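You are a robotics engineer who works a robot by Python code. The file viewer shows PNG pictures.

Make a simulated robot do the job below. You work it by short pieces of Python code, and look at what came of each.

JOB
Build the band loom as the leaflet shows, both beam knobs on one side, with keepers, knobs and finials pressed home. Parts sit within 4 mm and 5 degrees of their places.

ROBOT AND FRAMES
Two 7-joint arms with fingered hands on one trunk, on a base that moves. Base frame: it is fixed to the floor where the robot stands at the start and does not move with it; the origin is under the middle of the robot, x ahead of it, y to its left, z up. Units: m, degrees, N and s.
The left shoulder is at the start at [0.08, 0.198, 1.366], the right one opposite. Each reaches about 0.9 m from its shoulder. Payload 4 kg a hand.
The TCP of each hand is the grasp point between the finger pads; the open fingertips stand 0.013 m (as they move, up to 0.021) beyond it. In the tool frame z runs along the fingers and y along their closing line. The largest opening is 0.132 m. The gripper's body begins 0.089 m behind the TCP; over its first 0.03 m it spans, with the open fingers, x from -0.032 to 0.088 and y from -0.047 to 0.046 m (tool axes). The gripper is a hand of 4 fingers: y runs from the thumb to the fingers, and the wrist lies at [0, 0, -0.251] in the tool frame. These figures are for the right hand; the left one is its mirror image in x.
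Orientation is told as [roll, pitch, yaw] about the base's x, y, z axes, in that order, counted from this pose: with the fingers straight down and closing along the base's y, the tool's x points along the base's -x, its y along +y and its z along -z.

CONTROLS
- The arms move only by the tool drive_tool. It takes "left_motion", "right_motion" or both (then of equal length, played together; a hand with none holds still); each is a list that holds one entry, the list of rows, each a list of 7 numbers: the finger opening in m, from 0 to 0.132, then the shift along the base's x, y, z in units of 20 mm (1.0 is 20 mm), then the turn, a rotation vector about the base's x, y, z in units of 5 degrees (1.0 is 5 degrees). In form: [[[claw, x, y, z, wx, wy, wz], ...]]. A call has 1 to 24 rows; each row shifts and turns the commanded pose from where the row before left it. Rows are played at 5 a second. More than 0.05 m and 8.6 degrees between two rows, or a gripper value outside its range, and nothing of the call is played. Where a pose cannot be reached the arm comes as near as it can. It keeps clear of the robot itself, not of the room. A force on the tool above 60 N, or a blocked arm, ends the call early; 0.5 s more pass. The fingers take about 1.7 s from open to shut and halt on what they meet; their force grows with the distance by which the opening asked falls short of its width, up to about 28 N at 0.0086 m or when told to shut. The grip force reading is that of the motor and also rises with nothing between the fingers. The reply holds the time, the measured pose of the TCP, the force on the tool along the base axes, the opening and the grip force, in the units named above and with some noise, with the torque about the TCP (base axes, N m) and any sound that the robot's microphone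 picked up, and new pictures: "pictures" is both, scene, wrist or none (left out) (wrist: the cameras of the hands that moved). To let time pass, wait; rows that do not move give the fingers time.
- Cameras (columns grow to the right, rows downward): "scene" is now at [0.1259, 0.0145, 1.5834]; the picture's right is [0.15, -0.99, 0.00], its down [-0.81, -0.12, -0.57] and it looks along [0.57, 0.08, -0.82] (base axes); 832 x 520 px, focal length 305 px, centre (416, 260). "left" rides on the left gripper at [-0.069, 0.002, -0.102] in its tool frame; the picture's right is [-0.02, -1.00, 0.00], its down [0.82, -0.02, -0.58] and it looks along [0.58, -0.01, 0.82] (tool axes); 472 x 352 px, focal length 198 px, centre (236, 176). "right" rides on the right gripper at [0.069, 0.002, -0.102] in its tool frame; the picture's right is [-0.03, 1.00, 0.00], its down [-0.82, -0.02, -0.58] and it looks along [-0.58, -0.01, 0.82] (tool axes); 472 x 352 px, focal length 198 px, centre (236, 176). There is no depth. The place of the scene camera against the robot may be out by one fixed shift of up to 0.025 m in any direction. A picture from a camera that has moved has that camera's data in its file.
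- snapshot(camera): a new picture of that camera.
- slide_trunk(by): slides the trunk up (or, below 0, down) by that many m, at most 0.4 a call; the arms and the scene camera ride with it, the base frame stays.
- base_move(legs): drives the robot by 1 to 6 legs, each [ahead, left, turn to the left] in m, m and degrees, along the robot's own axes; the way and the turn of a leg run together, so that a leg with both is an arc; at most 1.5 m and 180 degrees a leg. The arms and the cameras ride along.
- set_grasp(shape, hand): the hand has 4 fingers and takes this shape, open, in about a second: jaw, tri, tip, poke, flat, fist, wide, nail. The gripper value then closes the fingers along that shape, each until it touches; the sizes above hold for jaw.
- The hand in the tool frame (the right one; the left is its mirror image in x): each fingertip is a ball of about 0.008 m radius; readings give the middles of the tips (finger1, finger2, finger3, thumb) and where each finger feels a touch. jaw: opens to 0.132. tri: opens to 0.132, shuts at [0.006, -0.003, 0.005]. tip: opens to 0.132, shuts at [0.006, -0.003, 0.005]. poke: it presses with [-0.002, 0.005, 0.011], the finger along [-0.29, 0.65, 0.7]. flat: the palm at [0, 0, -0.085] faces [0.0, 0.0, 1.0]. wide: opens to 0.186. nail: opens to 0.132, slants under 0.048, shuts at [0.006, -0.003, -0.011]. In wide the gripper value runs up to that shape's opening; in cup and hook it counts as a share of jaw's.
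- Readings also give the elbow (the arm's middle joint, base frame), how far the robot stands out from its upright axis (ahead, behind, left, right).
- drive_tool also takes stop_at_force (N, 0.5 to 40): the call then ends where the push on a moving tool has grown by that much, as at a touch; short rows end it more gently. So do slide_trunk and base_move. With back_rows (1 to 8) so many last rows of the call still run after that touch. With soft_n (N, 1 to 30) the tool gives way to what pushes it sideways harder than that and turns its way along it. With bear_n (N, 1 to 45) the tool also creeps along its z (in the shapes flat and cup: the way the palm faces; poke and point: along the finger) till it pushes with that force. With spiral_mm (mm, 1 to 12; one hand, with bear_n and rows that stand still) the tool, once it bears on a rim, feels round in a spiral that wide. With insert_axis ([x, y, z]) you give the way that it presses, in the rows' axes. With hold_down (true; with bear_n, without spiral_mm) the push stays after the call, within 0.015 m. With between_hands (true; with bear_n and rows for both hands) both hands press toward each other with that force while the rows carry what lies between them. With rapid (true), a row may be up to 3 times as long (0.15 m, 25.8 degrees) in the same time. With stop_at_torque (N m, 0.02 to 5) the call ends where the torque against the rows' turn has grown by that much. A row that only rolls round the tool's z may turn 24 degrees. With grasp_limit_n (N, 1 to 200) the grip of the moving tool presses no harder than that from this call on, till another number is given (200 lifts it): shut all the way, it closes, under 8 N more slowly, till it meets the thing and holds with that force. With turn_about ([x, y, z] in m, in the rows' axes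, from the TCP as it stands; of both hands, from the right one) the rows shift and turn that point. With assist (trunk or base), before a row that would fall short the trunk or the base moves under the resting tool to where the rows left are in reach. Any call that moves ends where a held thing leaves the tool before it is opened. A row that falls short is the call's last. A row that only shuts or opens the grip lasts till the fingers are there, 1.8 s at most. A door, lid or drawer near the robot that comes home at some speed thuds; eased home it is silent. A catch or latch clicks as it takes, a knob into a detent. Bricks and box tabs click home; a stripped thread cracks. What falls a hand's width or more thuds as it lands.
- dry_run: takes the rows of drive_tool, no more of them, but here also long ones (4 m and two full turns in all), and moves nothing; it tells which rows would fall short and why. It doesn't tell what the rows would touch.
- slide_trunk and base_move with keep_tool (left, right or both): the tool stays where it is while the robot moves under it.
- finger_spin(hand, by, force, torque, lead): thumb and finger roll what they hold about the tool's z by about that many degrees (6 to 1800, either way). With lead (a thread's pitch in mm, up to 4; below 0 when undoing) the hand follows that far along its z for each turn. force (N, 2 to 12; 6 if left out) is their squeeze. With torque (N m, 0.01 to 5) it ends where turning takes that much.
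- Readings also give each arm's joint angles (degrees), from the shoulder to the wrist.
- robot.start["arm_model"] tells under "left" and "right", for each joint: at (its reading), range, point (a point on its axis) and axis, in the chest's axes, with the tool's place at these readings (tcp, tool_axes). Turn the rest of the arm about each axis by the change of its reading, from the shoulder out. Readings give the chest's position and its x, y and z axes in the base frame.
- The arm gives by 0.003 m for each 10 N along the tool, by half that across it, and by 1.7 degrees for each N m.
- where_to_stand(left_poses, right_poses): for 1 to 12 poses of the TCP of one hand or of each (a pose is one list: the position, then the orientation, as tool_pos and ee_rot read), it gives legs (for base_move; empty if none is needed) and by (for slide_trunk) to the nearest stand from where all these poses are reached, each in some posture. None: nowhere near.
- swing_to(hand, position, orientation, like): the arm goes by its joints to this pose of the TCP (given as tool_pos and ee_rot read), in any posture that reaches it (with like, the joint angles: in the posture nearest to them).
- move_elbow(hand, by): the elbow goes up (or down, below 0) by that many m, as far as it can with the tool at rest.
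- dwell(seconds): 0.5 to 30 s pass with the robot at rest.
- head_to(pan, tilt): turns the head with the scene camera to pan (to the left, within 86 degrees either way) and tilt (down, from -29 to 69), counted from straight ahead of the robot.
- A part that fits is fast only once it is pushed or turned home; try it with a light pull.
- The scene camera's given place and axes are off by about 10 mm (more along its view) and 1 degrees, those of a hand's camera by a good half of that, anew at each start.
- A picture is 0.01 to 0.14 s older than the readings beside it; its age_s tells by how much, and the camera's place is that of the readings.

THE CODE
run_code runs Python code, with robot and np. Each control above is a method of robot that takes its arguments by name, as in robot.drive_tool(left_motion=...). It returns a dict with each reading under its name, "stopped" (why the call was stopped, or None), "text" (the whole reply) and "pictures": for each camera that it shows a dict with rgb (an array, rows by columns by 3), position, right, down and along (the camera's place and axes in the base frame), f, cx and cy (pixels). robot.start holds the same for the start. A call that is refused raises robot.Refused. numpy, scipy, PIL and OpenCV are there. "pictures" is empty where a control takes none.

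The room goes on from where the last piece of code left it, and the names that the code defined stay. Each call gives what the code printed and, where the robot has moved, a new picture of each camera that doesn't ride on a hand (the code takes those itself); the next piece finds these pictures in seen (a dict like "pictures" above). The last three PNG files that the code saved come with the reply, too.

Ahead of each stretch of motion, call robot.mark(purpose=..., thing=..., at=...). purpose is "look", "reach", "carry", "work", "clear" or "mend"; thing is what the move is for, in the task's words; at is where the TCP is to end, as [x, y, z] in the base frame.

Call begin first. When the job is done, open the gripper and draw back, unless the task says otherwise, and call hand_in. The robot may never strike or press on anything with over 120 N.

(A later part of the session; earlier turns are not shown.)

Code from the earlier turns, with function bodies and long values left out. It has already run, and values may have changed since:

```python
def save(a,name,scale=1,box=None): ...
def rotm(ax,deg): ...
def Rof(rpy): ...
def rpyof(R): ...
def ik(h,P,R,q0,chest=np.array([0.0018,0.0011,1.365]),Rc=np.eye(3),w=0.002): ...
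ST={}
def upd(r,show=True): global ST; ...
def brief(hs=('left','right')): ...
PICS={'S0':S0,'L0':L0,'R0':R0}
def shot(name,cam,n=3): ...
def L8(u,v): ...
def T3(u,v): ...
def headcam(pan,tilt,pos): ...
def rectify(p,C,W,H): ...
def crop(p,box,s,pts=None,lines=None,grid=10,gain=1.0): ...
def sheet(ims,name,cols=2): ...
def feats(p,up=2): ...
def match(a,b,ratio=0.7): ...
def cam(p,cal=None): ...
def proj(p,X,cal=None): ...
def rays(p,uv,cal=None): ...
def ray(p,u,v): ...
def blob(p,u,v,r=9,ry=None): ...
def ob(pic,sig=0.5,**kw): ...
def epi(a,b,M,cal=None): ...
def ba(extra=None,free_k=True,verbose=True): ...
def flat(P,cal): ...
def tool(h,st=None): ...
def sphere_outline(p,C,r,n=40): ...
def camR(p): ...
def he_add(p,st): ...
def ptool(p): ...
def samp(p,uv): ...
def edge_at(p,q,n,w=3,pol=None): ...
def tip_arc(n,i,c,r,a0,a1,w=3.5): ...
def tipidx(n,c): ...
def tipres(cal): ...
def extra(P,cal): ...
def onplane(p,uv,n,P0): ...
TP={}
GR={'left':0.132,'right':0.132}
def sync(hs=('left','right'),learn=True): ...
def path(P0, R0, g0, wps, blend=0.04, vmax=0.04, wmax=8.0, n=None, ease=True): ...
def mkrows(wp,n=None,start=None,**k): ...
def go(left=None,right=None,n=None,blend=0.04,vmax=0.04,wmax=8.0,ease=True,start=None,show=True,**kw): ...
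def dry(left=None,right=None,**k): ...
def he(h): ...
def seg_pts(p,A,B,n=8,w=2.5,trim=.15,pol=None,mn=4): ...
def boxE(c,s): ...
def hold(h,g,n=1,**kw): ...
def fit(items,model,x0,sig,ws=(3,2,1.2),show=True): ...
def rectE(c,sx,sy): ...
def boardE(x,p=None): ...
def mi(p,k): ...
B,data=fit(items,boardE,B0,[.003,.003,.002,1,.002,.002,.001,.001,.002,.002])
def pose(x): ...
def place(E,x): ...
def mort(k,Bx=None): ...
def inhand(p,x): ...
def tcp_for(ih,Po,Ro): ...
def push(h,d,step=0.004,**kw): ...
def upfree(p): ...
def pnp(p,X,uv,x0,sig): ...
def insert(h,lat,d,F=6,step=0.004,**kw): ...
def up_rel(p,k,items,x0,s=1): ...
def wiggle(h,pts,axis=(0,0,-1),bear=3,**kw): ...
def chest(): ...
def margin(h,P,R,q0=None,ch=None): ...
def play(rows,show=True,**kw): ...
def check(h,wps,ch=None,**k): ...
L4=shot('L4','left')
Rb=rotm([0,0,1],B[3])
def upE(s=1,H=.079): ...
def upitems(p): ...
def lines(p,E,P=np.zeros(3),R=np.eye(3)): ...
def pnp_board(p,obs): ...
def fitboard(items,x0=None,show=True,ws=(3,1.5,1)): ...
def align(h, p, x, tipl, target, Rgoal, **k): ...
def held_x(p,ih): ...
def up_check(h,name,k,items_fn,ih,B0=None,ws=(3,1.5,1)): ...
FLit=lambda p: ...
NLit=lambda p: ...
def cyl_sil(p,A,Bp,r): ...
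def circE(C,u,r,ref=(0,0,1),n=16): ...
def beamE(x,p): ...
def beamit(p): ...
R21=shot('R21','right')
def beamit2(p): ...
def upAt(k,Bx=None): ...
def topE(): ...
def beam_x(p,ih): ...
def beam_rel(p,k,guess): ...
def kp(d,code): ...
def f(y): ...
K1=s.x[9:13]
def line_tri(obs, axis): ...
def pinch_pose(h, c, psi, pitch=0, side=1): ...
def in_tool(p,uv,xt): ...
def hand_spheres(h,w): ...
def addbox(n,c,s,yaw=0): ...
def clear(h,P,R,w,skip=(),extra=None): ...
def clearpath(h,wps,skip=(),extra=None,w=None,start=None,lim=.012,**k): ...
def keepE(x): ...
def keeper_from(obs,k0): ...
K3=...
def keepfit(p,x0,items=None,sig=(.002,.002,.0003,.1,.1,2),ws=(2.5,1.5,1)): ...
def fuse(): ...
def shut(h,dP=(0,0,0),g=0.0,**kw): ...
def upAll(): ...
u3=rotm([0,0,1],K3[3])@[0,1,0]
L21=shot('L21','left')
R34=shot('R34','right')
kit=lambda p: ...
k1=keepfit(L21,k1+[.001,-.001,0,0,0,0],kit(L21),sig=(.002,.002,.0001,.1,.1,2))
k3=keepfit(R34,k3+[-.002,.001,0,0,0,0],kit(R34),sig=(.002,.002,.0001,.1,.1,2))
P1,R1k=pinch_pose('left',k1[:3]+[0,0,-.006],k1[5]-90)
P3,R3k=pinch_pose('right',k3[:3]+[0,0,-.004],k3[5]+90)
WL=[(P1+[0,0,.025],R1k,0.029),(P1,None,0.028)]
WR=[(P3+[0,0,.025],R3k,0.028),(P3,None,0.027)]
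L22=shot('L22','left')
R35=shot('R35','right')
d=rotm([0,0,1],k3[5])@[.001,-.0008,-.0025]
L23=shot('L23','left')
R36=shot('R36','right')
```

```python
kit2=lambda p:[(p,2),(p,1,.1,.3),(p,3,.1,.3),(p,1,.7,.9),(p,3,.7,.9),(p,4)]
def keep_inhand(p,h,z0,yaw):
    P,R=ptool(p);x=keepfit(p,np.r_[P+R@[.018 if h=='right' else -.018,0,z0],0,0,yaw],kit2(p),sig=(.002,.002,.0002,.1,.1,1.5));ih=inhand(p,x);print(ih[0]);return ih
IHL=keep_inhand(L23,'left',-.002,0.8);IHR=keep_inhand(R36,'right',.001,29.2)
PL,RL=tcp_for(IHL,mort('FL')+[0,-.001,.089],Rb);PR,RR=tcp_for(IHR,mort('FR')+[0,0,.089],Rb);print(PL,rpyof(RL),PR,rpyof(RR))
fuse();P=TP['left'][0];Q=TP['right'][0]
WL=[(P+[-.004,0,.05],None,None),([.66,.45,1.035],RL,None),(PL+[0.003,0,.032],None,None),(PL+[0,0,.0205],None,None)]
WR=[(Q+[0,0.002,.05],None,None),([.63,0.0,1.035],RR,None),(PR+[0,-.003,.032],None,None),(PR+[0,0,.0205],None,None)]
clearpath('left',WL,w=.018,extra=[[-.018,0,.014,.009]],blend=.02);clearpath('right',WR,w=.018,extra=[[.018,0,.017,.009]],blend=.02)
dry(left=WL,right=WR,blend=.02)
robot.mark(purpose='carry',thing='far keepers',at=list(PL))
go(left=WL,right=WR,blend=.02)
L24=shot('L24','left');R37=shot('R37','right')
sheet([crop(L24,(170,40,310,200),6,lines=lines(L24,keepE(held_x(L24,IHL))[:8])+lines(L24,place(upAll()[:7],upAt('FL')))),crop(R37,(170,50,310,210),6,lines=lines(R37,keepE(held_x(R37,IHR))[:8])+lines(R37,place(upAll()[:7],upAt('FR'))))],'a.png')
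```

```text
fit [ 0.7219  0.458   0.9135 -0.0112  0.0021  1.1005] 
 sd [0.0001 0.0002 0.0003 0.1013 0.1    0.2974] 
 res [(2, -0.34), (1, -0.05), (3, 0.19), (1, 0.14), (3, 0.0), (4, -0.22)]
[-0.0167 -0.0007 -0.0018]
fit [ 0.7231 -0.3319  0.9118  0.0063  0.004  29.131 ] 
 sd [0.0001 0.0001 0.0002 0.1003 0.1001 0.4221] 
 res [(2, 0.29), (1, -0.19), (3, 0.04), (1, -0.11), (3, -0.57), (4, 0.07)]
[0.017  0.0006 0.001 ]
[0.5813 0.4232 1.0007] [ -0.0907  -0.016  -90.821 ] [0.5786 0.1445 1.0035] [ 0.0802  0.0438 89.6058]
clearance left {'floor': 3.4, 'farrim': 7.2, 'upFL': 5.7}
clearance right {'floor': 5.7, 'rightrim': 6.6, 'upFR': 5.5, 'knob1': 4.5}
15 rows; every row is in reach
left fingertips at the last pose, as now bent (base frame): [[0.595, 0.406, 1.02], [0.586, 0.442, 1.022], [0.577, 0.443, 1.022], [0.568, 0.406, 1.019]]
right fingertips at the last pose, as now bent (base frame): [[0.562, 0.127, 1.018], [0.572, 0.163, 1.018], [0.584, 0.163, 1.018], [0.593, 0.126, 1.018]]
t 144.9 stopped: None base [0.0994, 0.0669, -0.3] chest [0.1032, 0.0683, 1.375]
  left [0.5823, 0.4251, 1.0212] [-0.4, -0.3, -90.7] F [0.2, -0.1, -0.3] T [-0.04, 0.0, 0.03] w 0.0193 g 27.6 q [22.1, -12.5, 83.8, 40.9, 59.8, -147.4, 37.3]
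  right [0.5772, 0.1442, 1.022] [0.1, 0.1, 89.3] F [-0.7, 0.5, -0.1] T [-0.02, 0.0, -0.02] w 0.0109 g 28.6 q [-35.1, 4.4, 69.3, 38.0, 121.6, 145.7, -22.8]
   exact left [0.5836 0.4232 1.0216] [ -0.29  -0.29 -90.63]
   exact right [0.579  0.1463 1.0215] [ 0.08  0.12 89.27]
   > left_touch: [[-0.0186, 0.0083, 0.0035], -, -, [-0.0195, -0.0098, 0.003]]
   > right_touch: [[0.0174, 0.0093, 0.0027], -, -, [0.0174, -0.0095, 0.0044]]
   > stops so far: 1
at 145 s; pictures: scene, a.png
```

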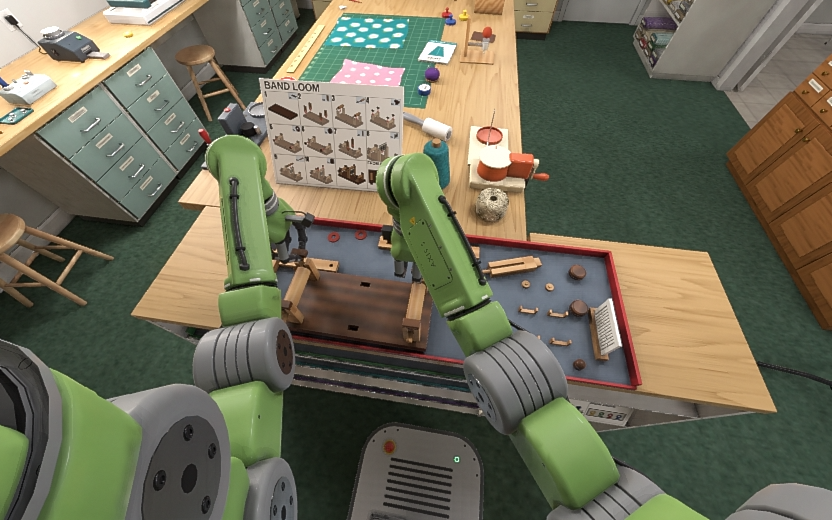

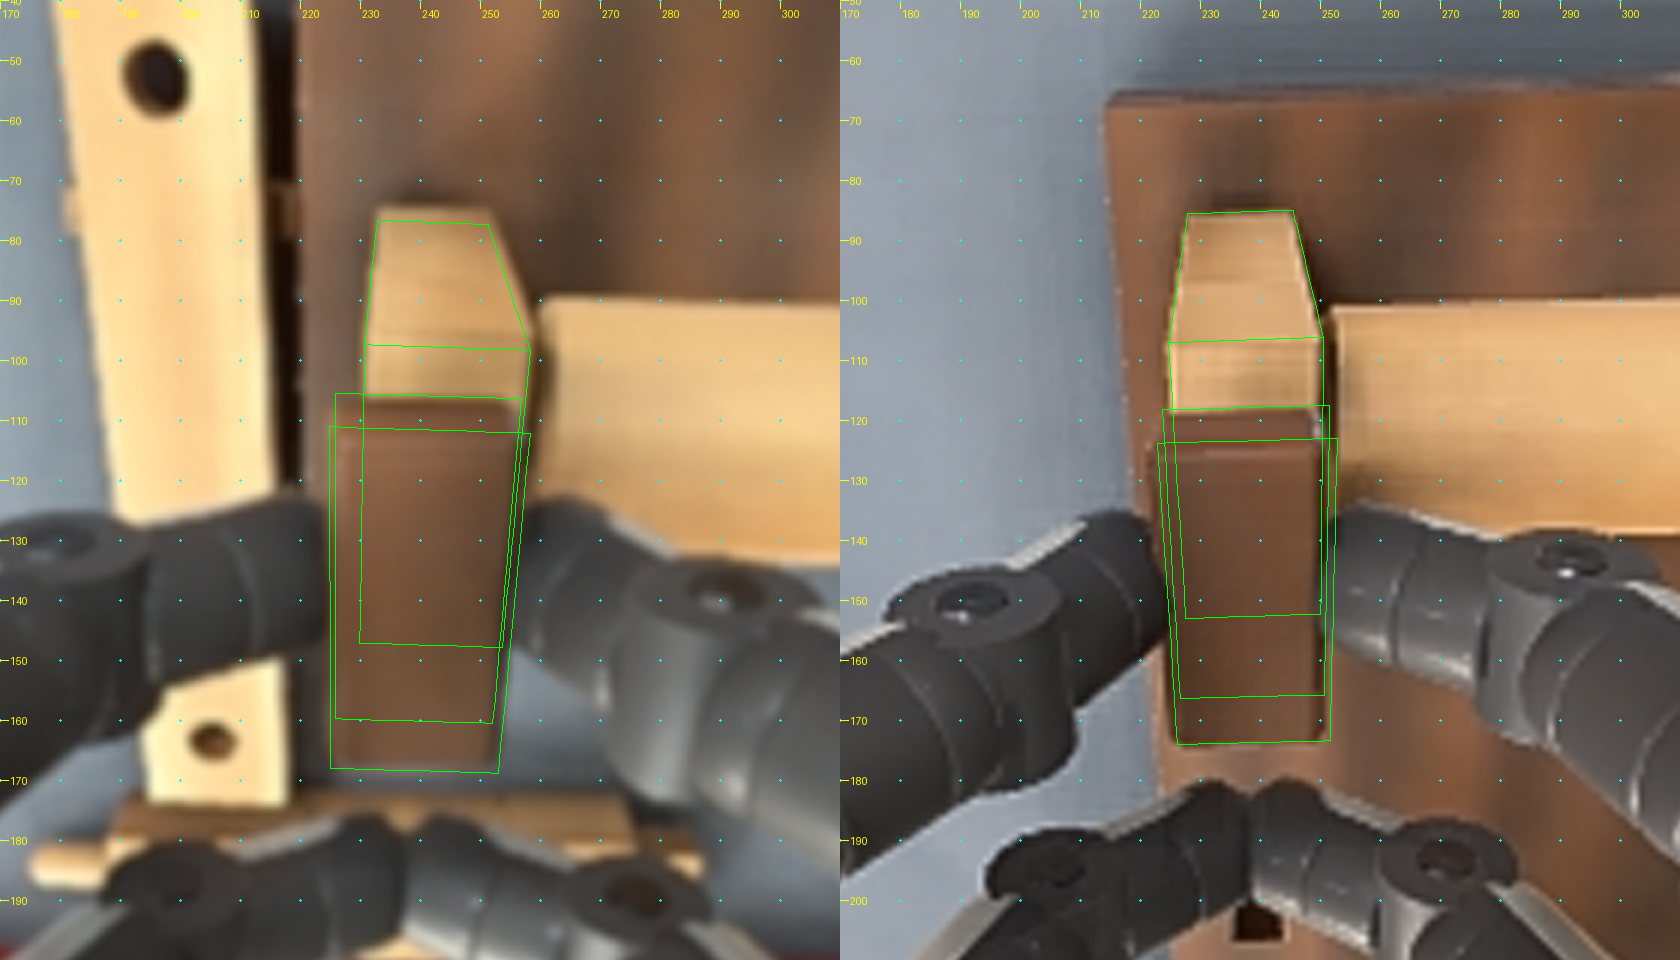

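```python
dl=mort('FL')+[-.0002,-.0012,0]-held_x(L24,IHL)[:3]-[.0003,0,0];dr=mort('FR')+[0,-.0002,0]-held_x(R37,IHR)[:3]-[.0005,0,0];print(dl,dr)
play({'left':[[0,dl[0]/.02,dl[1]/.02,-.05,0,0,0]],'right':[[0,dr[0]/.02,dr[1]/.02,0,0,0,0]]},show=False)
L25=shot('L25','left');R38=shot('R38','right')
sheet([crop(L25,(200,60,280,180),8),crop(R38,(200,60,280,180),8)],'a.png')
```

```text
[-0.0029 -0.0002 -0.1099] [-0.0009 -0.002  -0.107 ]
at 146 s; pictures: scene, a.png
```

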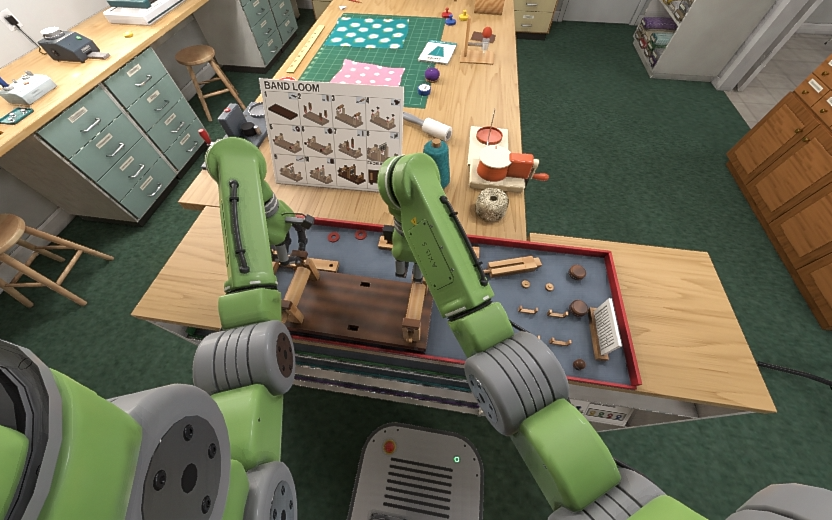

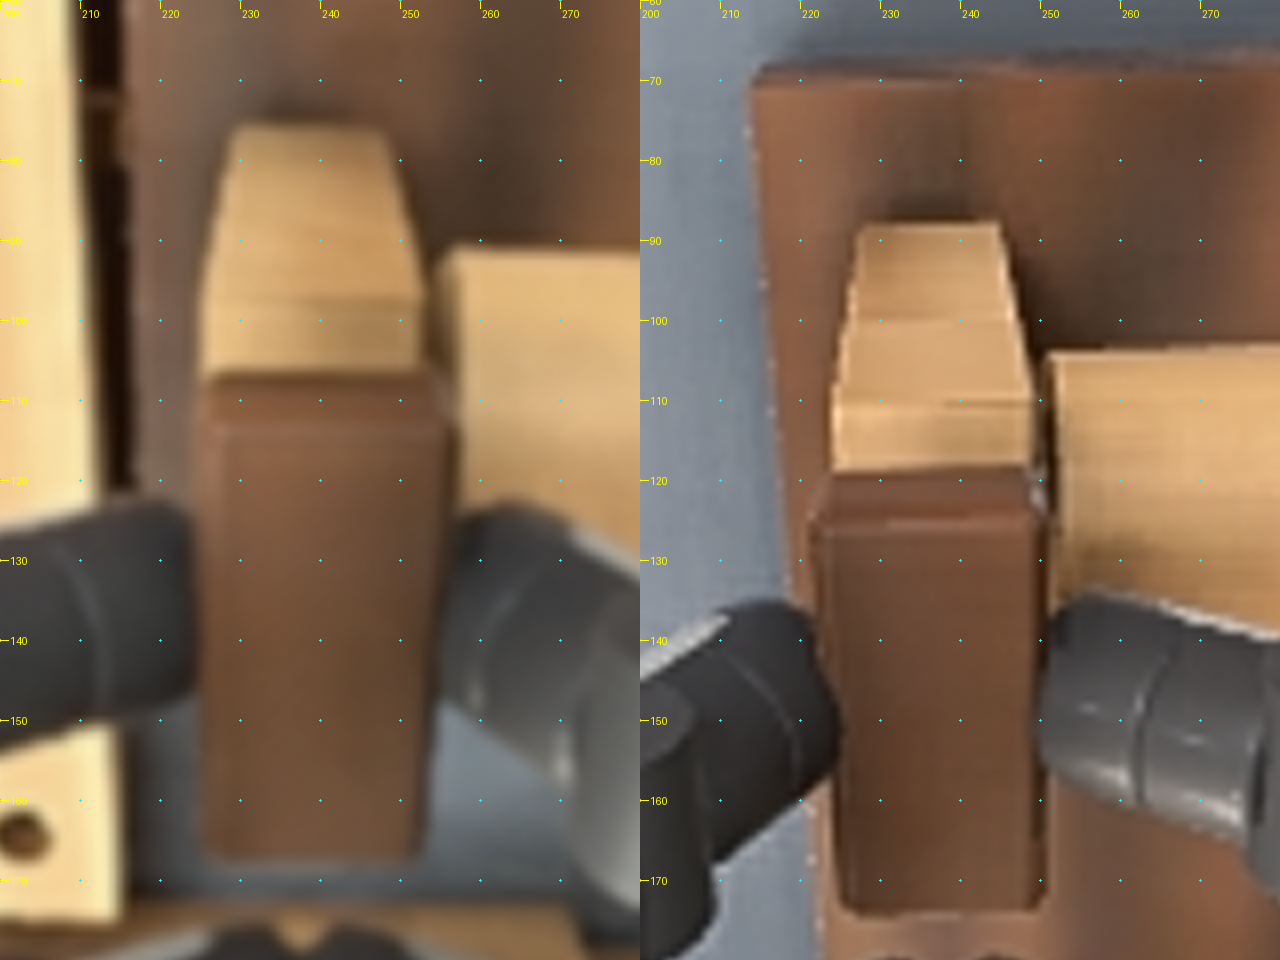

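```python
robot.mark(purpose='work',thing='far left keeper',at=list(PL))
r=insert('left',[.0005,0,0],[0,0,-.0245],F=14)
robot.mark(purpose='work',thing='far right keeper',at=list(PR))
r=insert('right',[0,.0005,0],[0,0,-.0235],F=14)
L26=shot('L26','left');R39=shot('R39','right')
sheet([crop(L26,(200,60,280,180),7),crop(R39,(200,60,280,180),7)],'a.png')
```

```text
t 147.4 stopped: None base [0.0994, 0.0669, -0.3] chest [0.1038, 0.0685, 1.3753]
  left [0.5802, 0.425, 0.9993] [0.0, -0.5, -90.7] F [0.3, -0.6, 5.8] T [-0.1, 0.08, 0.0] w 0.0193 g 27.8 q [22.4, -13.5, 80.0, 44.0, 56.8, -143.4, 33.9]
   exact left [0.581  0.4238 0.9996] [ -0.11  -0.32 -90.71]
   > left_touch: [[-0.0173, 0.0078, 0.0028], -, -, [-0.0194, -0.0097, 0.0027]]
   > right_touch: [[0.0178, 0.0081, 0.0026], -, -, [0.0186, -0.009, 0.0042]]
   > heard: snap
   > stops so far: 1
   went [ 0.002   0.0016 -0.0208]
t 149.1 stopped: None base [0.0994, 0.0669, -0.3] chest [0.1038, 0.0686, 1.3752]
  right [0.5766, 0.1431, 1.0019] [-0.2, 0.0, 89.2] F [0.4, 0.8, 3.8] T [-0.06, 0.03, 0.0] w 0.011 g 27.9 q [-35.0, 3.8, 65.6, 40.8, 124.1, 142.4, -20.4]
   exact right [0.5785 0.1428 1.0022] [-0.15  0.07 89.3 ]
   > left_touch: [[-0.0176, 0.0085, 0.0022], -, -, [-0.0191, -0.0098, 0.0032]]
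   > right_touch: [[0.0177, 0.0085, 0.0023], -, -, [0.0179, -0.0091, 0.0038]]
   > heard: snap
   > stops so far: 1
   went [ 0.0009  0.0011 -0.0209]
at 149 s; pictures: scene, a.png
```

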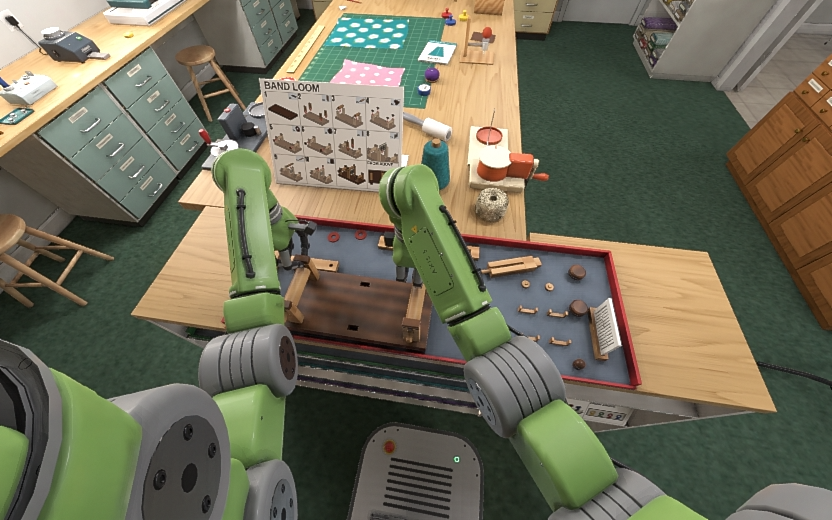

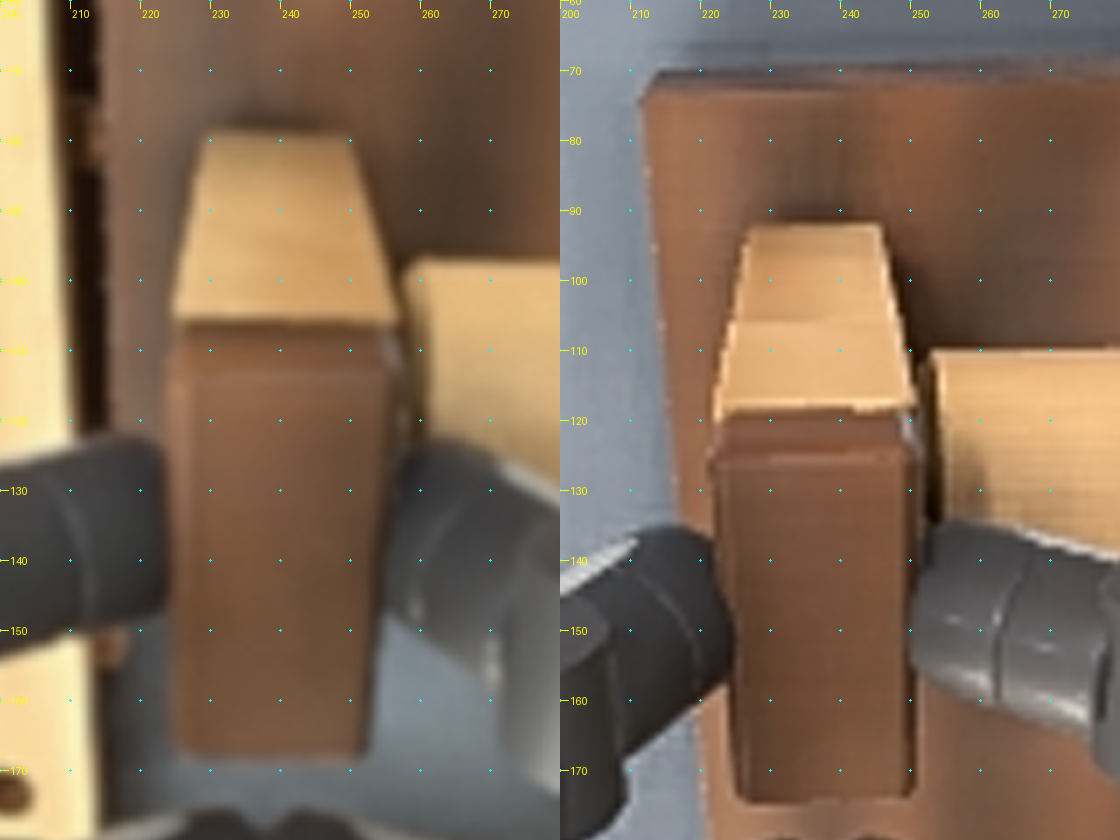

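```python
for k_ in('FL','FR'): addbox('kp'+k_,mort(k_)+[0,0,.084],[.018,.036,.010],B[3])
def ringE(x,p=None): return circE(x[:3],[0,0,1],x[3],ref=(1,0,0))+circE(x[:3],[0,0,1],x[4],ref=(1,0,0))
its=[(L21,k) for k in range(0,9)]+[(L21,16+k) for k in (3,4,5)]+[(PICS['L6'],k) for k in range(16)]+[(PICS['L6'],16+k) for k in range(16)]+[(L4,k) for k in range(16)]+[(R21,k) for k in (0,1,2,3,13,14,15)]
w1,d=fit(its,ringE,[.7262,.4003,.890,.018,.0066],[.002,.002,.002,.001,.001],show=False);print(w1)
sheet([crop(L21,(200,0,275,60),10,lines=lines(L21,ringE(w1))),crop(PICS['L6'],(45,52,115,112),10,lines=lines(PICS['L6'],ringE(w1)))],'a.png')
for bx_,cz in [(0,1.38),(-.1,1.38),(-.15,1.38),(-.2,1.38),(-.15,1.25),(-.25,1.25),(-.25,1.15)]:
    out=[]
    for h,y,q0 in (('left',.408,[0,-20,30,60,30,-30,150]),('right',.128,[0,-20,30,60,150,30,30])):
        q,e=ik(h,[.43,y,.951],Rof([0,-90,0]),np.array(q0,float),np.array([bx_,.268,cz]));out.append((q.round().tolist(),round(e,1)))
    print(bx_,cz,out)
print(robot.where_to_stand(left_poses=[[.44,.408,.951,0,-90,0],[.39,.408,.951,0,-90,0]],right_poses=[[.44,.128,.951,0,-90,0],[.39,.128,.951,0,-90,0]])['text'])
print(robot.where_to_stand(left_poses=[[.708,.40,.895,0,0,0]],right_poses=[[.731,.3255,.895,0,0,0]])['text'])
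```

```text
[0.7285 0.4011 0.8913 0.0171 0.0064]
0 1.38 [([-30.0, -56.0, 42.0, 78.0, 42.0, 45.0, 32.0], 0.0), ([-2.0, -31.0, -12.0, 116.0, 163.0, -19.0, 116.0], 34.8)]
-0.1 1.38 [([-16.0, -40.0, 41.0, 70.0, 34.0, 29.0, 44.0], 0.0), ([-4.0, -15.0, -12.0, 107.0, 163.0, -9.0, 112.0], 28.5)]
-0.15 1.38 [([-13.0, -33.0, 44.0, 60.0, 29.0, 26.0, 50.0], 0.0), ([-5.0, -7.0, -12.0, 101.0, 163.0, -7.0, 111.0], 26.1)]
-0.2 1.38 [([-11.0, -22.0, 40.0, 55.0, 27.0, 23.0, 53.0], 0.0), ([-4.0, 1.0, -12.0, 93.0, 163.0, -7.0, 110.0], 24.5)]
-0.15 1.25 [([-13.0, -27.0, 24.0, 104.0, -47.0, -19.0, 145.0], 0.0), ([-13.0, -24.0, 17.0, 108.0, 126.0, 20.0, 133.0], 0.0)]
-0.25 1.25 [([-9.0, -10.0, 24.0, 86.0, -38.0, -16.0, 135.0], 0.0), ([-9.0, -6.0, 17.0, 91.0, 136.0, 17.0, 124.0], 0.0)]
-0.25 1.15 [([-9.0, -17.0, 44.0, 87.0, -14.0, -30.0, 117.0], 0.0), ([-9.0, -13.0, 38.0, 91.0, 151.0, 32.0, 100.0], 0.0)]
legs: []
by: 0.0
legs: [[0.0, 0.3, 0.0], [0.0, 0.0, 15.0]]
by: -0.2
at 149 s; pictures: scene, a.png
```

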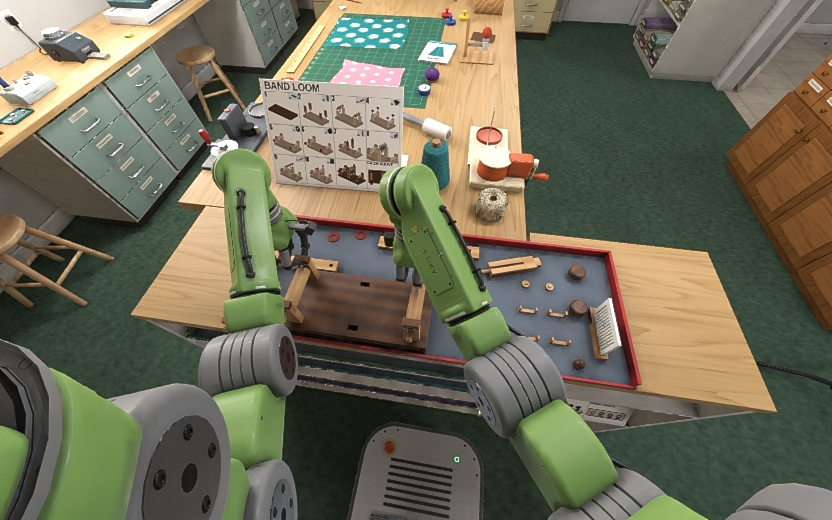

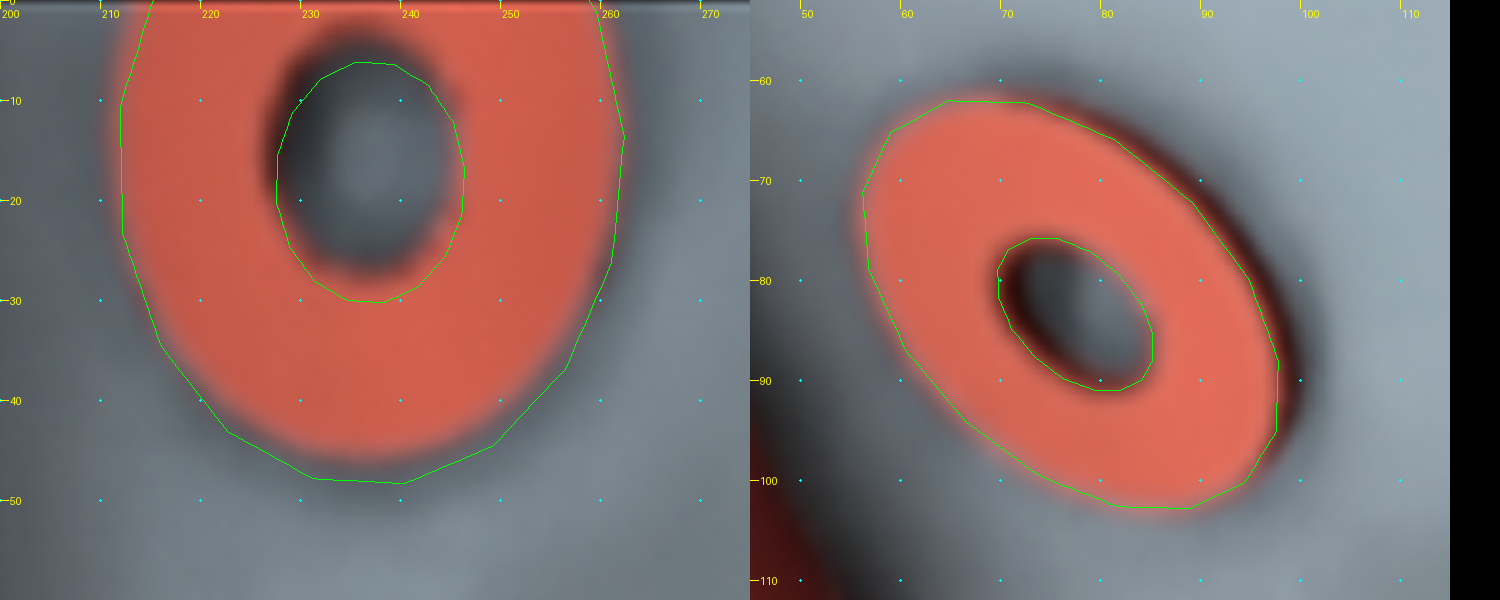

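```python
robot.mark(purpose='clear',thing='far keepers',at=[0.58,0.424,1.04])
play({'left':[[0.021,0,0,.1,0,0,0],[0.03,0,0,.05,0,0,0]],'right':[[0.015,0,0,.08,0,0,0],[0.03,0,0,0,0,0,0]]},show=False)
fuse();P=TP['left'][0];Q=TP['right'][0]
WL=[(P+[0,0,.028],None,None),([.62,.37,1.04],[0,0,-30],0.05)];WR=[(Q+[0,0,.028],None,None),([.64,.07,1.04],[0,0,30],0.05)]
clearpath('left',WL,blend=.01);clearpath('right',WR,blend=.01);dry(left=WL,right=WR,blend=.01)
robot.mark(purpose='reach',thing='red washers',at=[0.731,0.3255,0.9])
go(left=WL,right=WR,blend=.01)
upd(robot.base_move(legs=[[0.005,0.26,0]]),False)
upd(robot.set_grasp(shape='nail',hand='right'),False);GR['right']=ST['right_gripper_width']
upd(robot.set_grasp(shape='nail',hand='left'));GR['left']=ST['left_gripper_width'];sync(learn=False)
print(ST['right_fingertips'])
R40=shot('R40','right');save(R40['rgb'],'a.png',3)
```

```text
clearance left {'upFL': 6.5, 'beamL': 3.8, 'kpFL': 5.7}
clearance right {'upFR': 6.5, 'beamR': 5.5, 'kpFR': 5.0}
10 rows; every row is in reach
left fingertips at the last pose, as now bent (base frame): [[0.643, 0.376, 1.037], [0.608, 0.386, 1.039], [0.599, 0.372, 1.039], [0.626, 0.345, 1.037]]
right fingertips at the last pose, as now bent (base frame): [[0.615, 0.077, 1.036], [0.65, 0.088, 1.035], [0.661, 0.068, 1.036], [0.634, 0.042, 1.036]]
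t 152.6 stopped: None base [0.0994, 0.0669, -0.3] chest [0.1043, 0.0678, 1.3739]
  left [0.6193, 0.3703, 1.0404] [0.1, 0.0, -30.0] F [0.3, -0.2, 0.1] T [-0.04, 0.04, -0.04] w 0.0504 g 0.1 q [13.9, -7.9, 89.5, 29.4, 56.6, -143.7, 103.1]
  right [0.6396, 0.0681, 1.0417] [-0.1, 0.3, 30.1] F [0.3, -0.1, 0.6] T [0.0, -0.02, -0.02] w 0.0493 g 0.1 q [-23.8, 12.0, 63.8, 38.1, 116.9, 151.5, 20.2]
   exact left [0.6201 0.3702 1.0414] [  0.23  -0.01 -29.91]
   exact right [0.6426 0.0691 1.0407] [-0.04  0.32 30.33]
   > stops so far: 1
t 157.0 stopped: None base [0.1044, 0.3313, -0.4] chest [0.1114, 0.3302, 1.3734]
  left [0.628, 0.633, 1.04] [0.1, 0.0, -30.2] F [0.5, 0.0, -0.1] T [-0.01, 0.04, 0.0] w 0.1251 g 0.0 q [13.9, -7.7, 89.4, 29.2, 56.6, -143.7, 103.1]
  right [0.6478, 0.3318, 1.0402] [0.0, 0.3, 30.1] F [-0.8, 0.4, -0.4] T [0.03, -0.03, -0.01] w 0.1314 g 0.0 q [-23.8, 12.0, 63.8, 38.1, 116.9, 151.4, 20.1]
[[0.0183, 0.0738, 0.0062], [-0.0176, 0.0728, 0.0059], [-0.0178, -0.0736, 0.0061], [0.0196, -0.0738, 0.0052]]
at 157 s; pictures: scene, a.png
```

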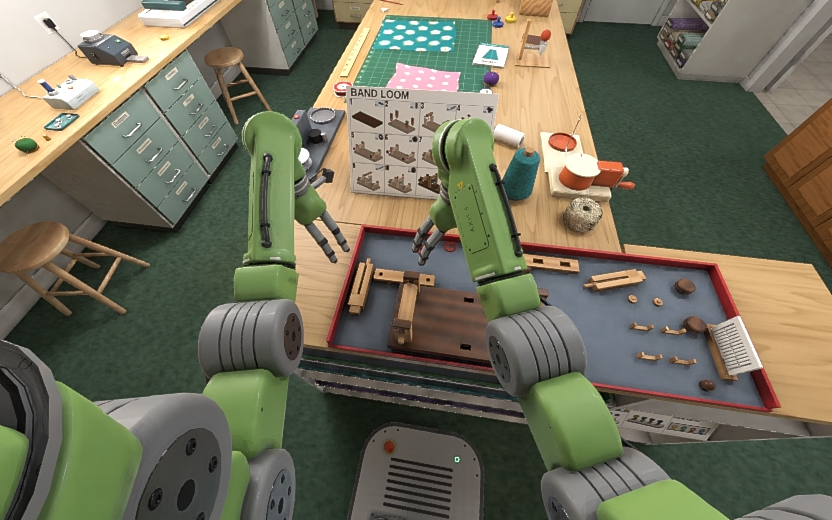

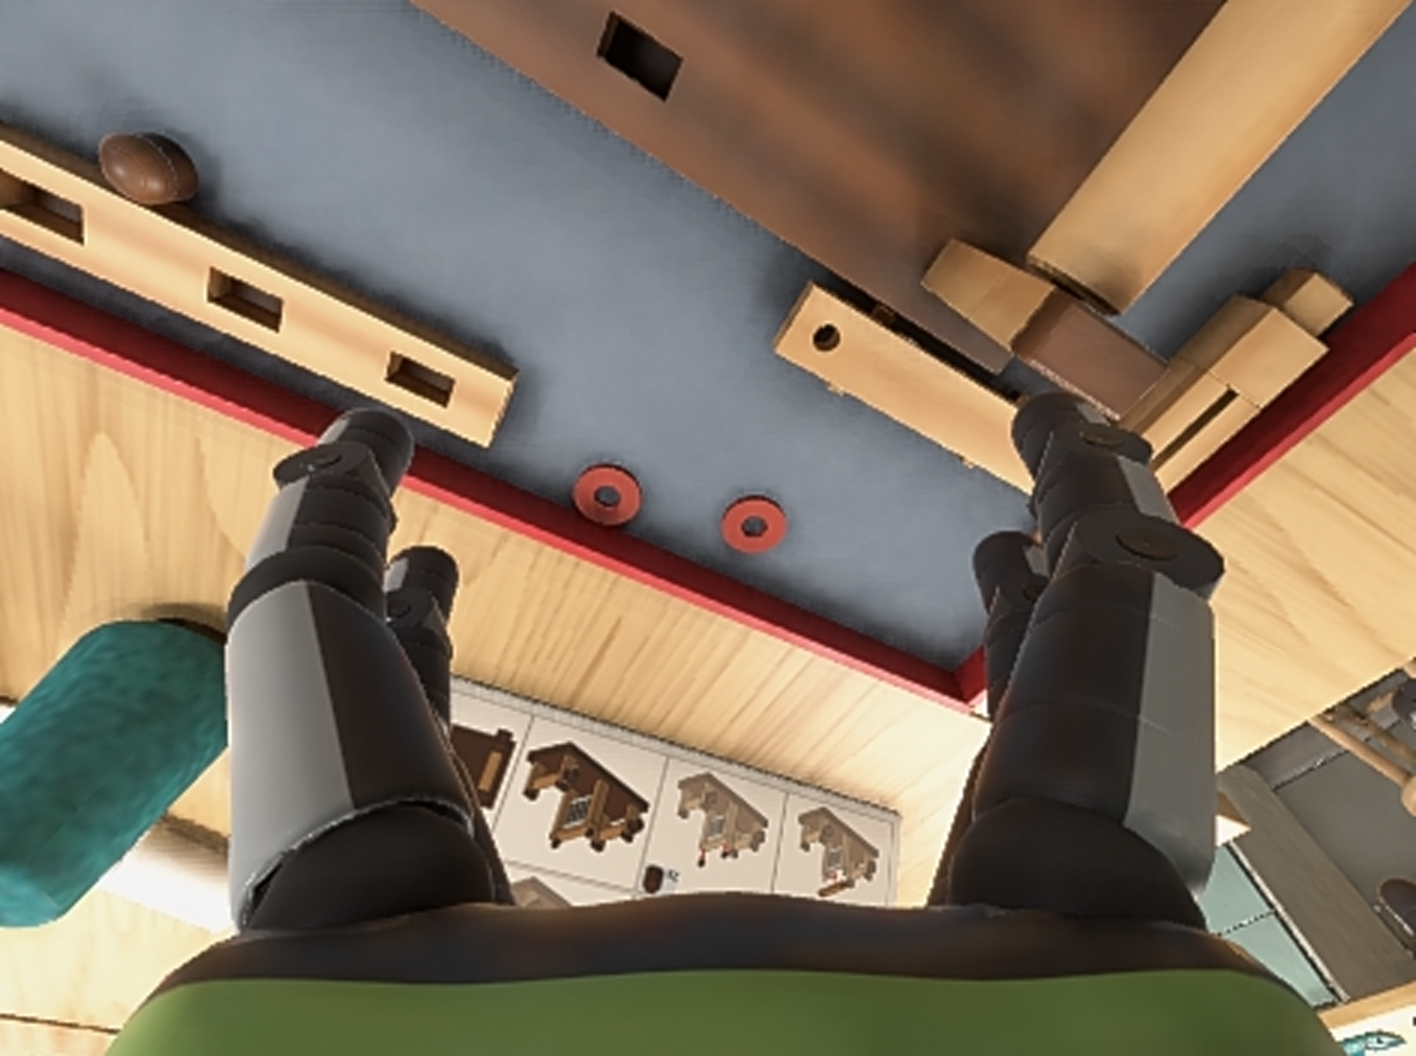

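```python
import inspect
pR=shot('R41','right'); pL=shot('L27','left'); pS=shot('S20','scene')
print(ST['text'])
```

```text
time_s: 157.0
left_tool_pos: [0.628, 0.633, 1.04]
left_ee_rot: [0.1, 0.0, -30.2]
left_force: [0.5, 0.0, -0.1]
left_ft_torque: [-0.01, 0.04, 0.0]
left_gripper_width: 0.1251
left_grip_force: 0.0
left_shape: nail
left_fingertips: [[-0.0176, 0.0732, 0.0056], [0.0179, 0.0731, 0.006], [0.0172, -0.0728, 0.0058], [-0.0193, -0.0723, 0.0057]]
left_joint angles: [13.9, -7.7, 89.4, 29.2, 56.6, -143.7, 103.1]
left_elbow: [0.3346, 0.5634, 1.2152]
right_tool_pos: [0.6478, 0.3318, 1.0402]
right_ee_rot: [0.0, 0.3, 30.1]
right_force: [-0.8, 0.4, -0.4]
right_ft_torque: [0.03, -0.03, -0.01]
right_gripper_width: 0.1314
right_grip_force: 0.0
right_shape: nail
right_fingertips: [[0.0183, 0.0738, 0.0062], [-0.0176, 0.0728, 0.0059], [-0.0178, -0.0736, 0.0061], [0.0196, -0.0738, 0.0052]]
right_joint angles: [-23.8, 12.0, 63.8, 38.1, 116.9, 151.4, 20.1]
right_elbow: [0.3765, 0.2157, 1.2029]
trunk travel left (down, up): [-0.783, 0.057]
robot x, y, heading: [0.1044, 0.3313, -0.4]
stands out: [0.605, 0.275, 0.391, 0.286]
chest position: [0.1114, 0.3302, 1.3734]
chest axes: [[1.0, -0.0086, -0.0025], [0.0086, 1.0, -0.0008], [0.0026, 0.0008, 1.0]]
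head pan, tilt: [7.9, 58.1]
stops so far: 1
at 157 s; pictures: none, as the robot has not moved
```

```python
save(pR['rgb'],'a.png',2);save(pL['rgb'],'b.png',2);save(pS['rgb'],'c.png',1.5)
```

```text
at 157 s; pictures: a.png, b.png, c.png
```

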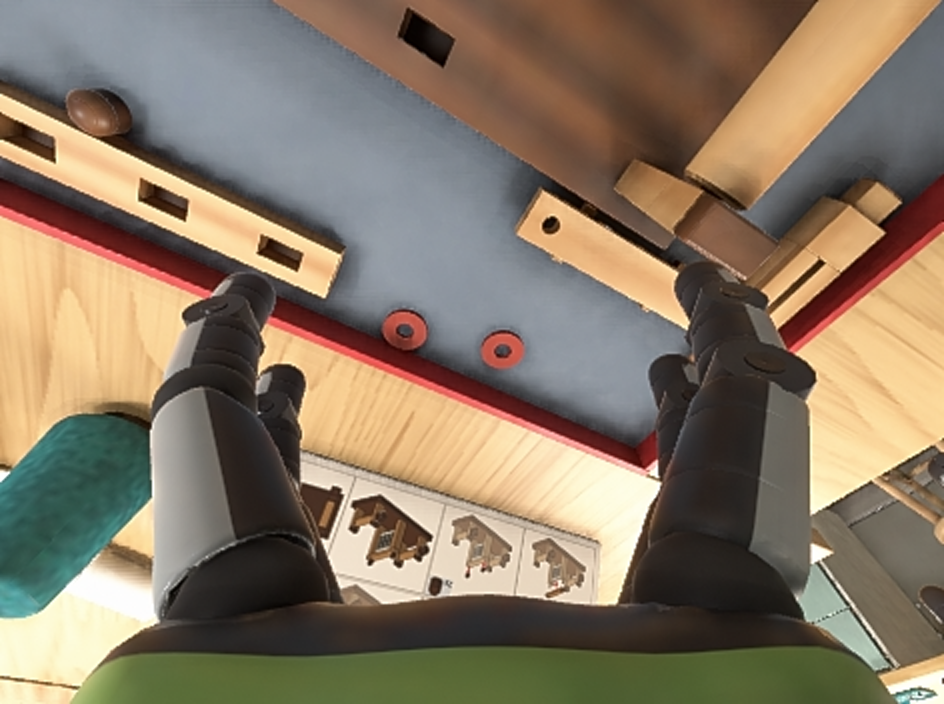

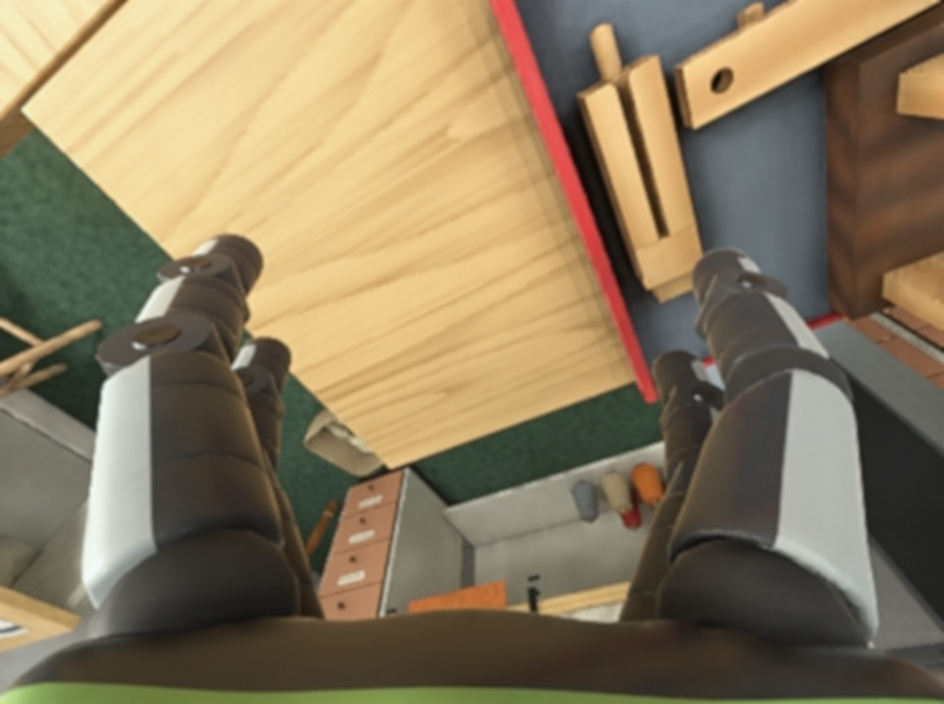

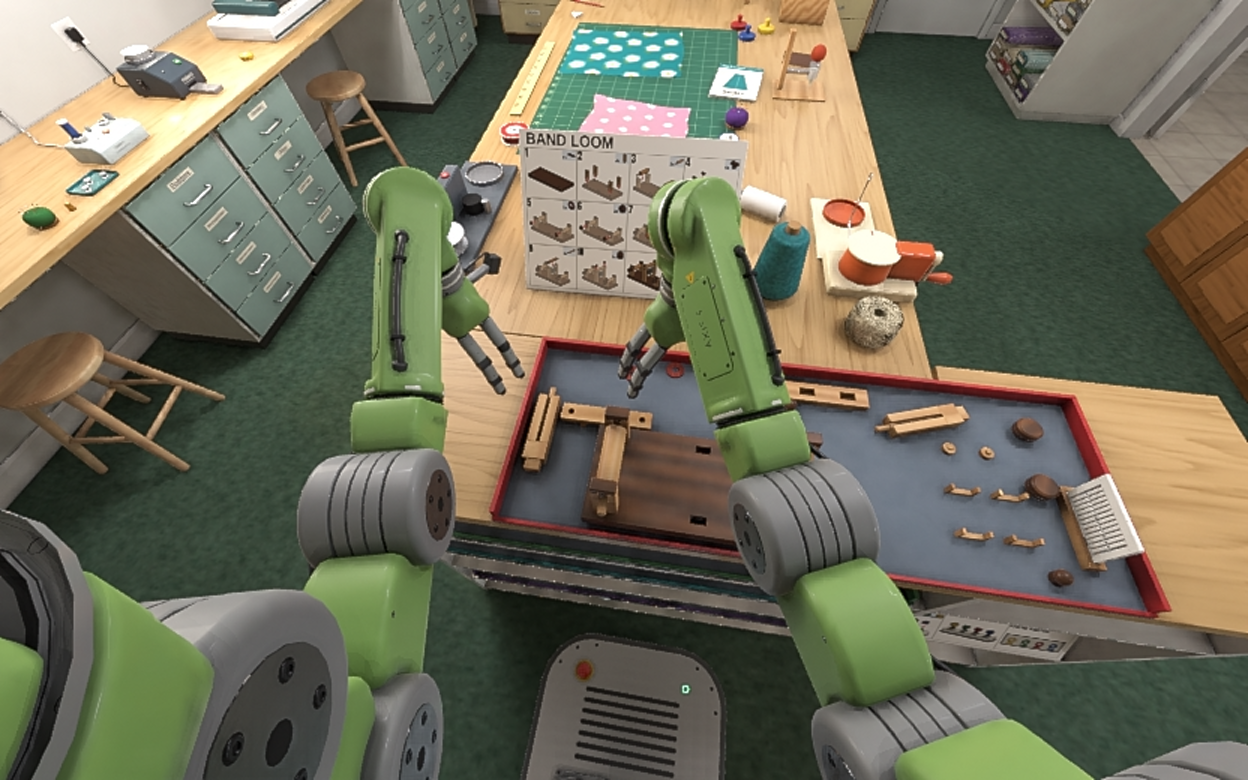

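```python
p=pR
W={}
for k,c in(('w2',(0.749,0.3255)),('w1',(0.727,0.4005))):
    x,d=fit([(p,i,.1,.9) for i in range(32)],ringE,[c[0],c[1],0.8905,0.016,0.006],[.004,.004,1e-5,.002,.002],show=False);print(k,x);W[k]=x
ims=[]
for k in W:
    u,v=proj(p,[W[k][:3]])[0]
    ims.append(crop(p,(u-25,v-25,u+25,v+25),12,lines=lines(p,ringE(W[k]))));ims.append(crop(p,(u-25,v-25,u+25,v+25),12,grid=0))
sheet(ims,'a.png',2)
print(TP, GR)
```

```text
w2 [0.7487 0.3262 0.8905 0.017  0.0067]
w1 [0.7286 0.4027 0.8905 0.0169 0.0069]
{'left': (array([0.6282, 0.6311, 1.0415]), array([[-0.8635,  0.5043,  0.0029],
       [ 0.5043,  0.8635,  0.002 ],
       [-0.0015,  0.0032, -1.    ]])), 'right': (array([0.6485, 0.3321, 1.041 ]), array([[-0.8647, -0.5023, -0.0042],
       [-0.5023,  0.8647, -0.0032],
       [ 0.0052, -0.0006, -1.    ]]))} {'left': 0.1251, 'right': 0.1273}
at 157 s; pictures: a.png
```

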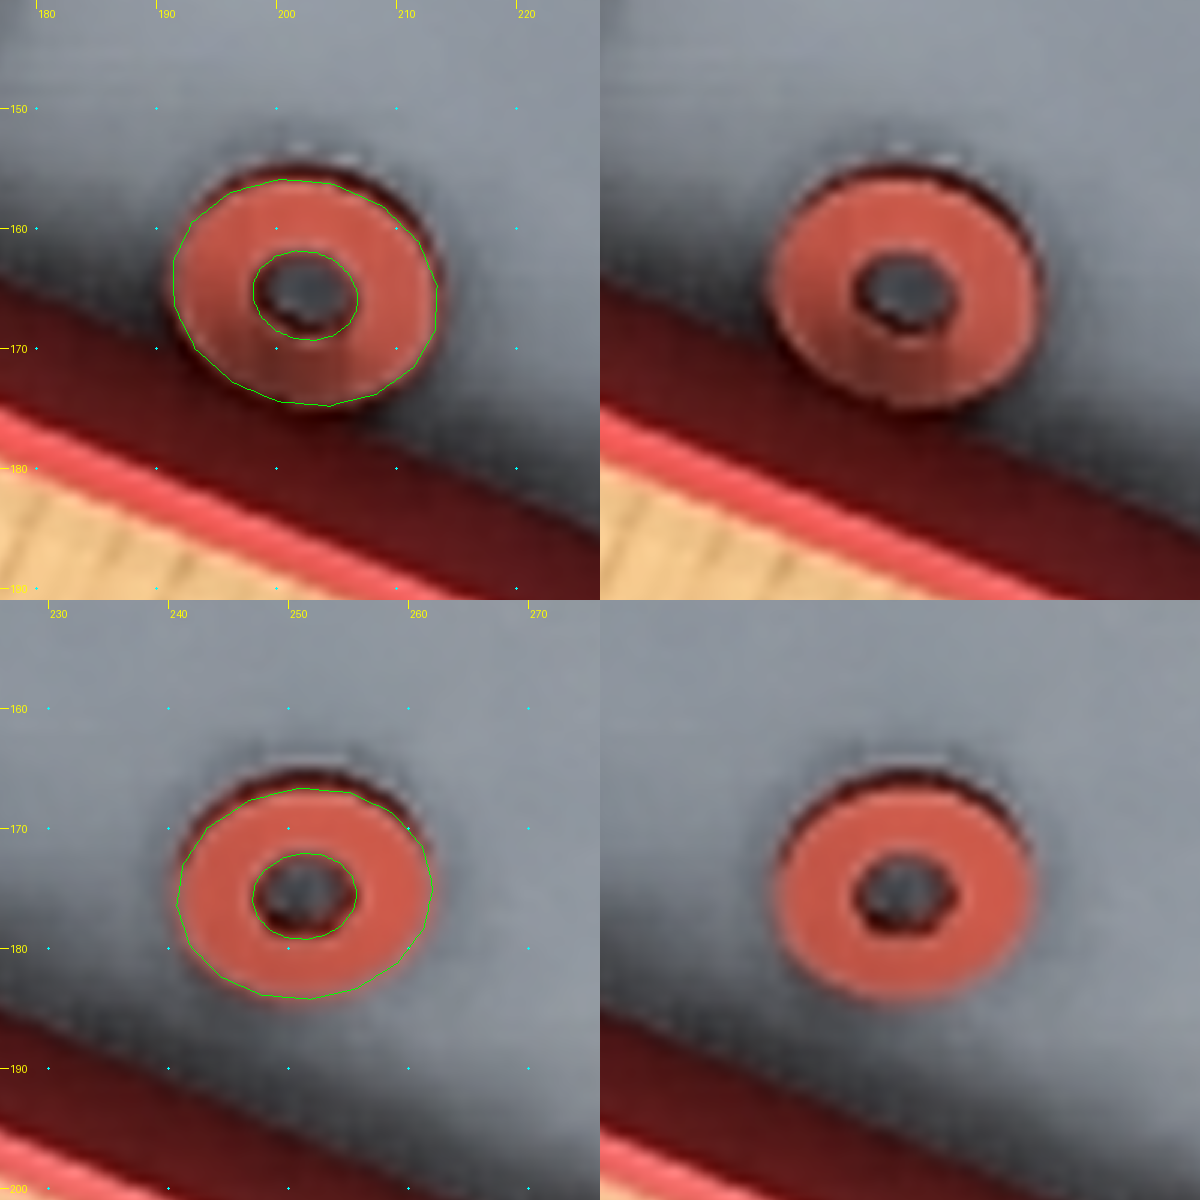

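```python
fuse()
c2=np.array([0.7488,0.3259,0.887]); c1=np.array([0.728,0.4018,0.887])
Ph,Rh=pinch_pose('right',c2+[0,0,0.045],0,side=-1);print(Ph)
Pg,Rg=pinch_pose('right',c2+[0,0,0.009],0,side=-1);print(Pg)
wp=[(Ph+[-0.01,0,0.05],Rh,0.05),(Ph,Rh,0.044),(Pg,Rg,0.044)]
clearpath('right',wp)
dry(right=wp)
check('right',wp)
```

```text
[0.7308 0.3259 0.937 ]
[0.7308 0.3259 0.901 ]
clearance right {'floor': 1.0, 'farrim': 9.3}
9 rows; every row is in reach
right fingertips at the last pose, as now bent (base frame): [[0.712, 0.399, 0.895], [0.748, 0.398, 0.895], [0.748, 0.251, 0.895], [0.711, 0.251, 0.896]]
check right 9 rows, worst error 0.0 wrist margin 14 end q [-20.  42.  14.  35. 144. 111.  74.]
at 157 s; pictures: scene
```

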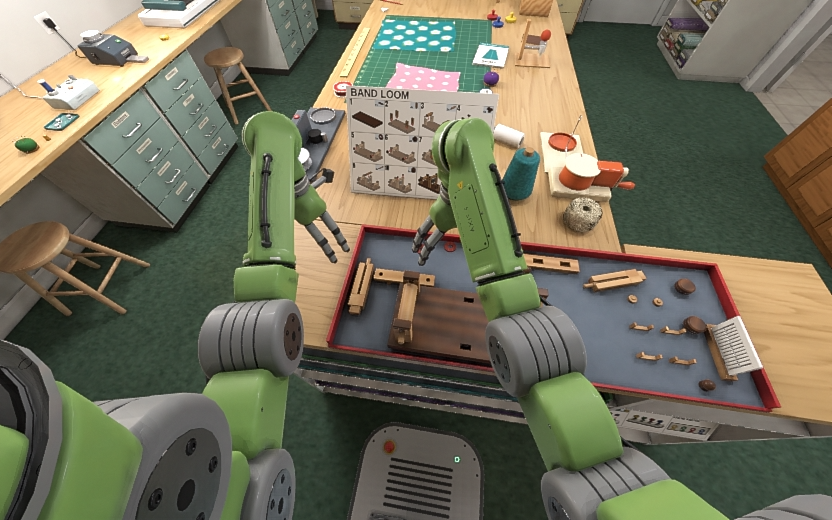

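```python
robot.mark(purpose="reach",thing="red washer",at=[float(v) for v in Pg])
r=go(right=[(Ph+[-0.01,0,0.05],Rh,0.055),(Ph+[0,0,-0.008],Rh,0.044)])
print(ST['right_fingertips'],ST['right_gripper_width'])
p=shot('R42','right')
x,d=fit([(p,i,.1,.9) for i in range(32)],ringE,[0.7488,0.3259,0.8905,0.017,0.0067],[.004,.004,1e-5,.001,.001],show=False);print(x)
u,v=proj(p,[x[:3]])[0]
save(p['rgb'],'b.png',2)
crop(p,(u-60,v-50,u+60,v+50),8,lines=lines(p,ringE(x))).save('a.png')
```

```text
t 159.2 stopped: None base [0.1044, 0.3313, -0.4] chest [0.1118, 0.3303, 1.3734]
  right [0.7304, 0.3248, 0.9299] [-0.2, 0.1, 0.1] F [1.1, -0.1, -0.2] T [0.0, 0.03, 0.0] w 0.0449 g 0.2 q [-20.1, 39.7, 17.0, 40.2, 139.3, 119.5, 68.8]
   exact right [0.7318 0.3244 0.9293] [-0.19  0.06  0.14]
   > stops so far: 1
[[0.0173, 0.0224, -0.0138], [-0.0186, 0.0223, -0.0135], [-0.0186, -0.0219, -0.0144], [0.0191, -0.0257, -0.0061]] 0.0449
[0.7489 0.3239 0.8905 0.0171 0.0068]
at 159 s; pictures: scene, b.png, a.png
```

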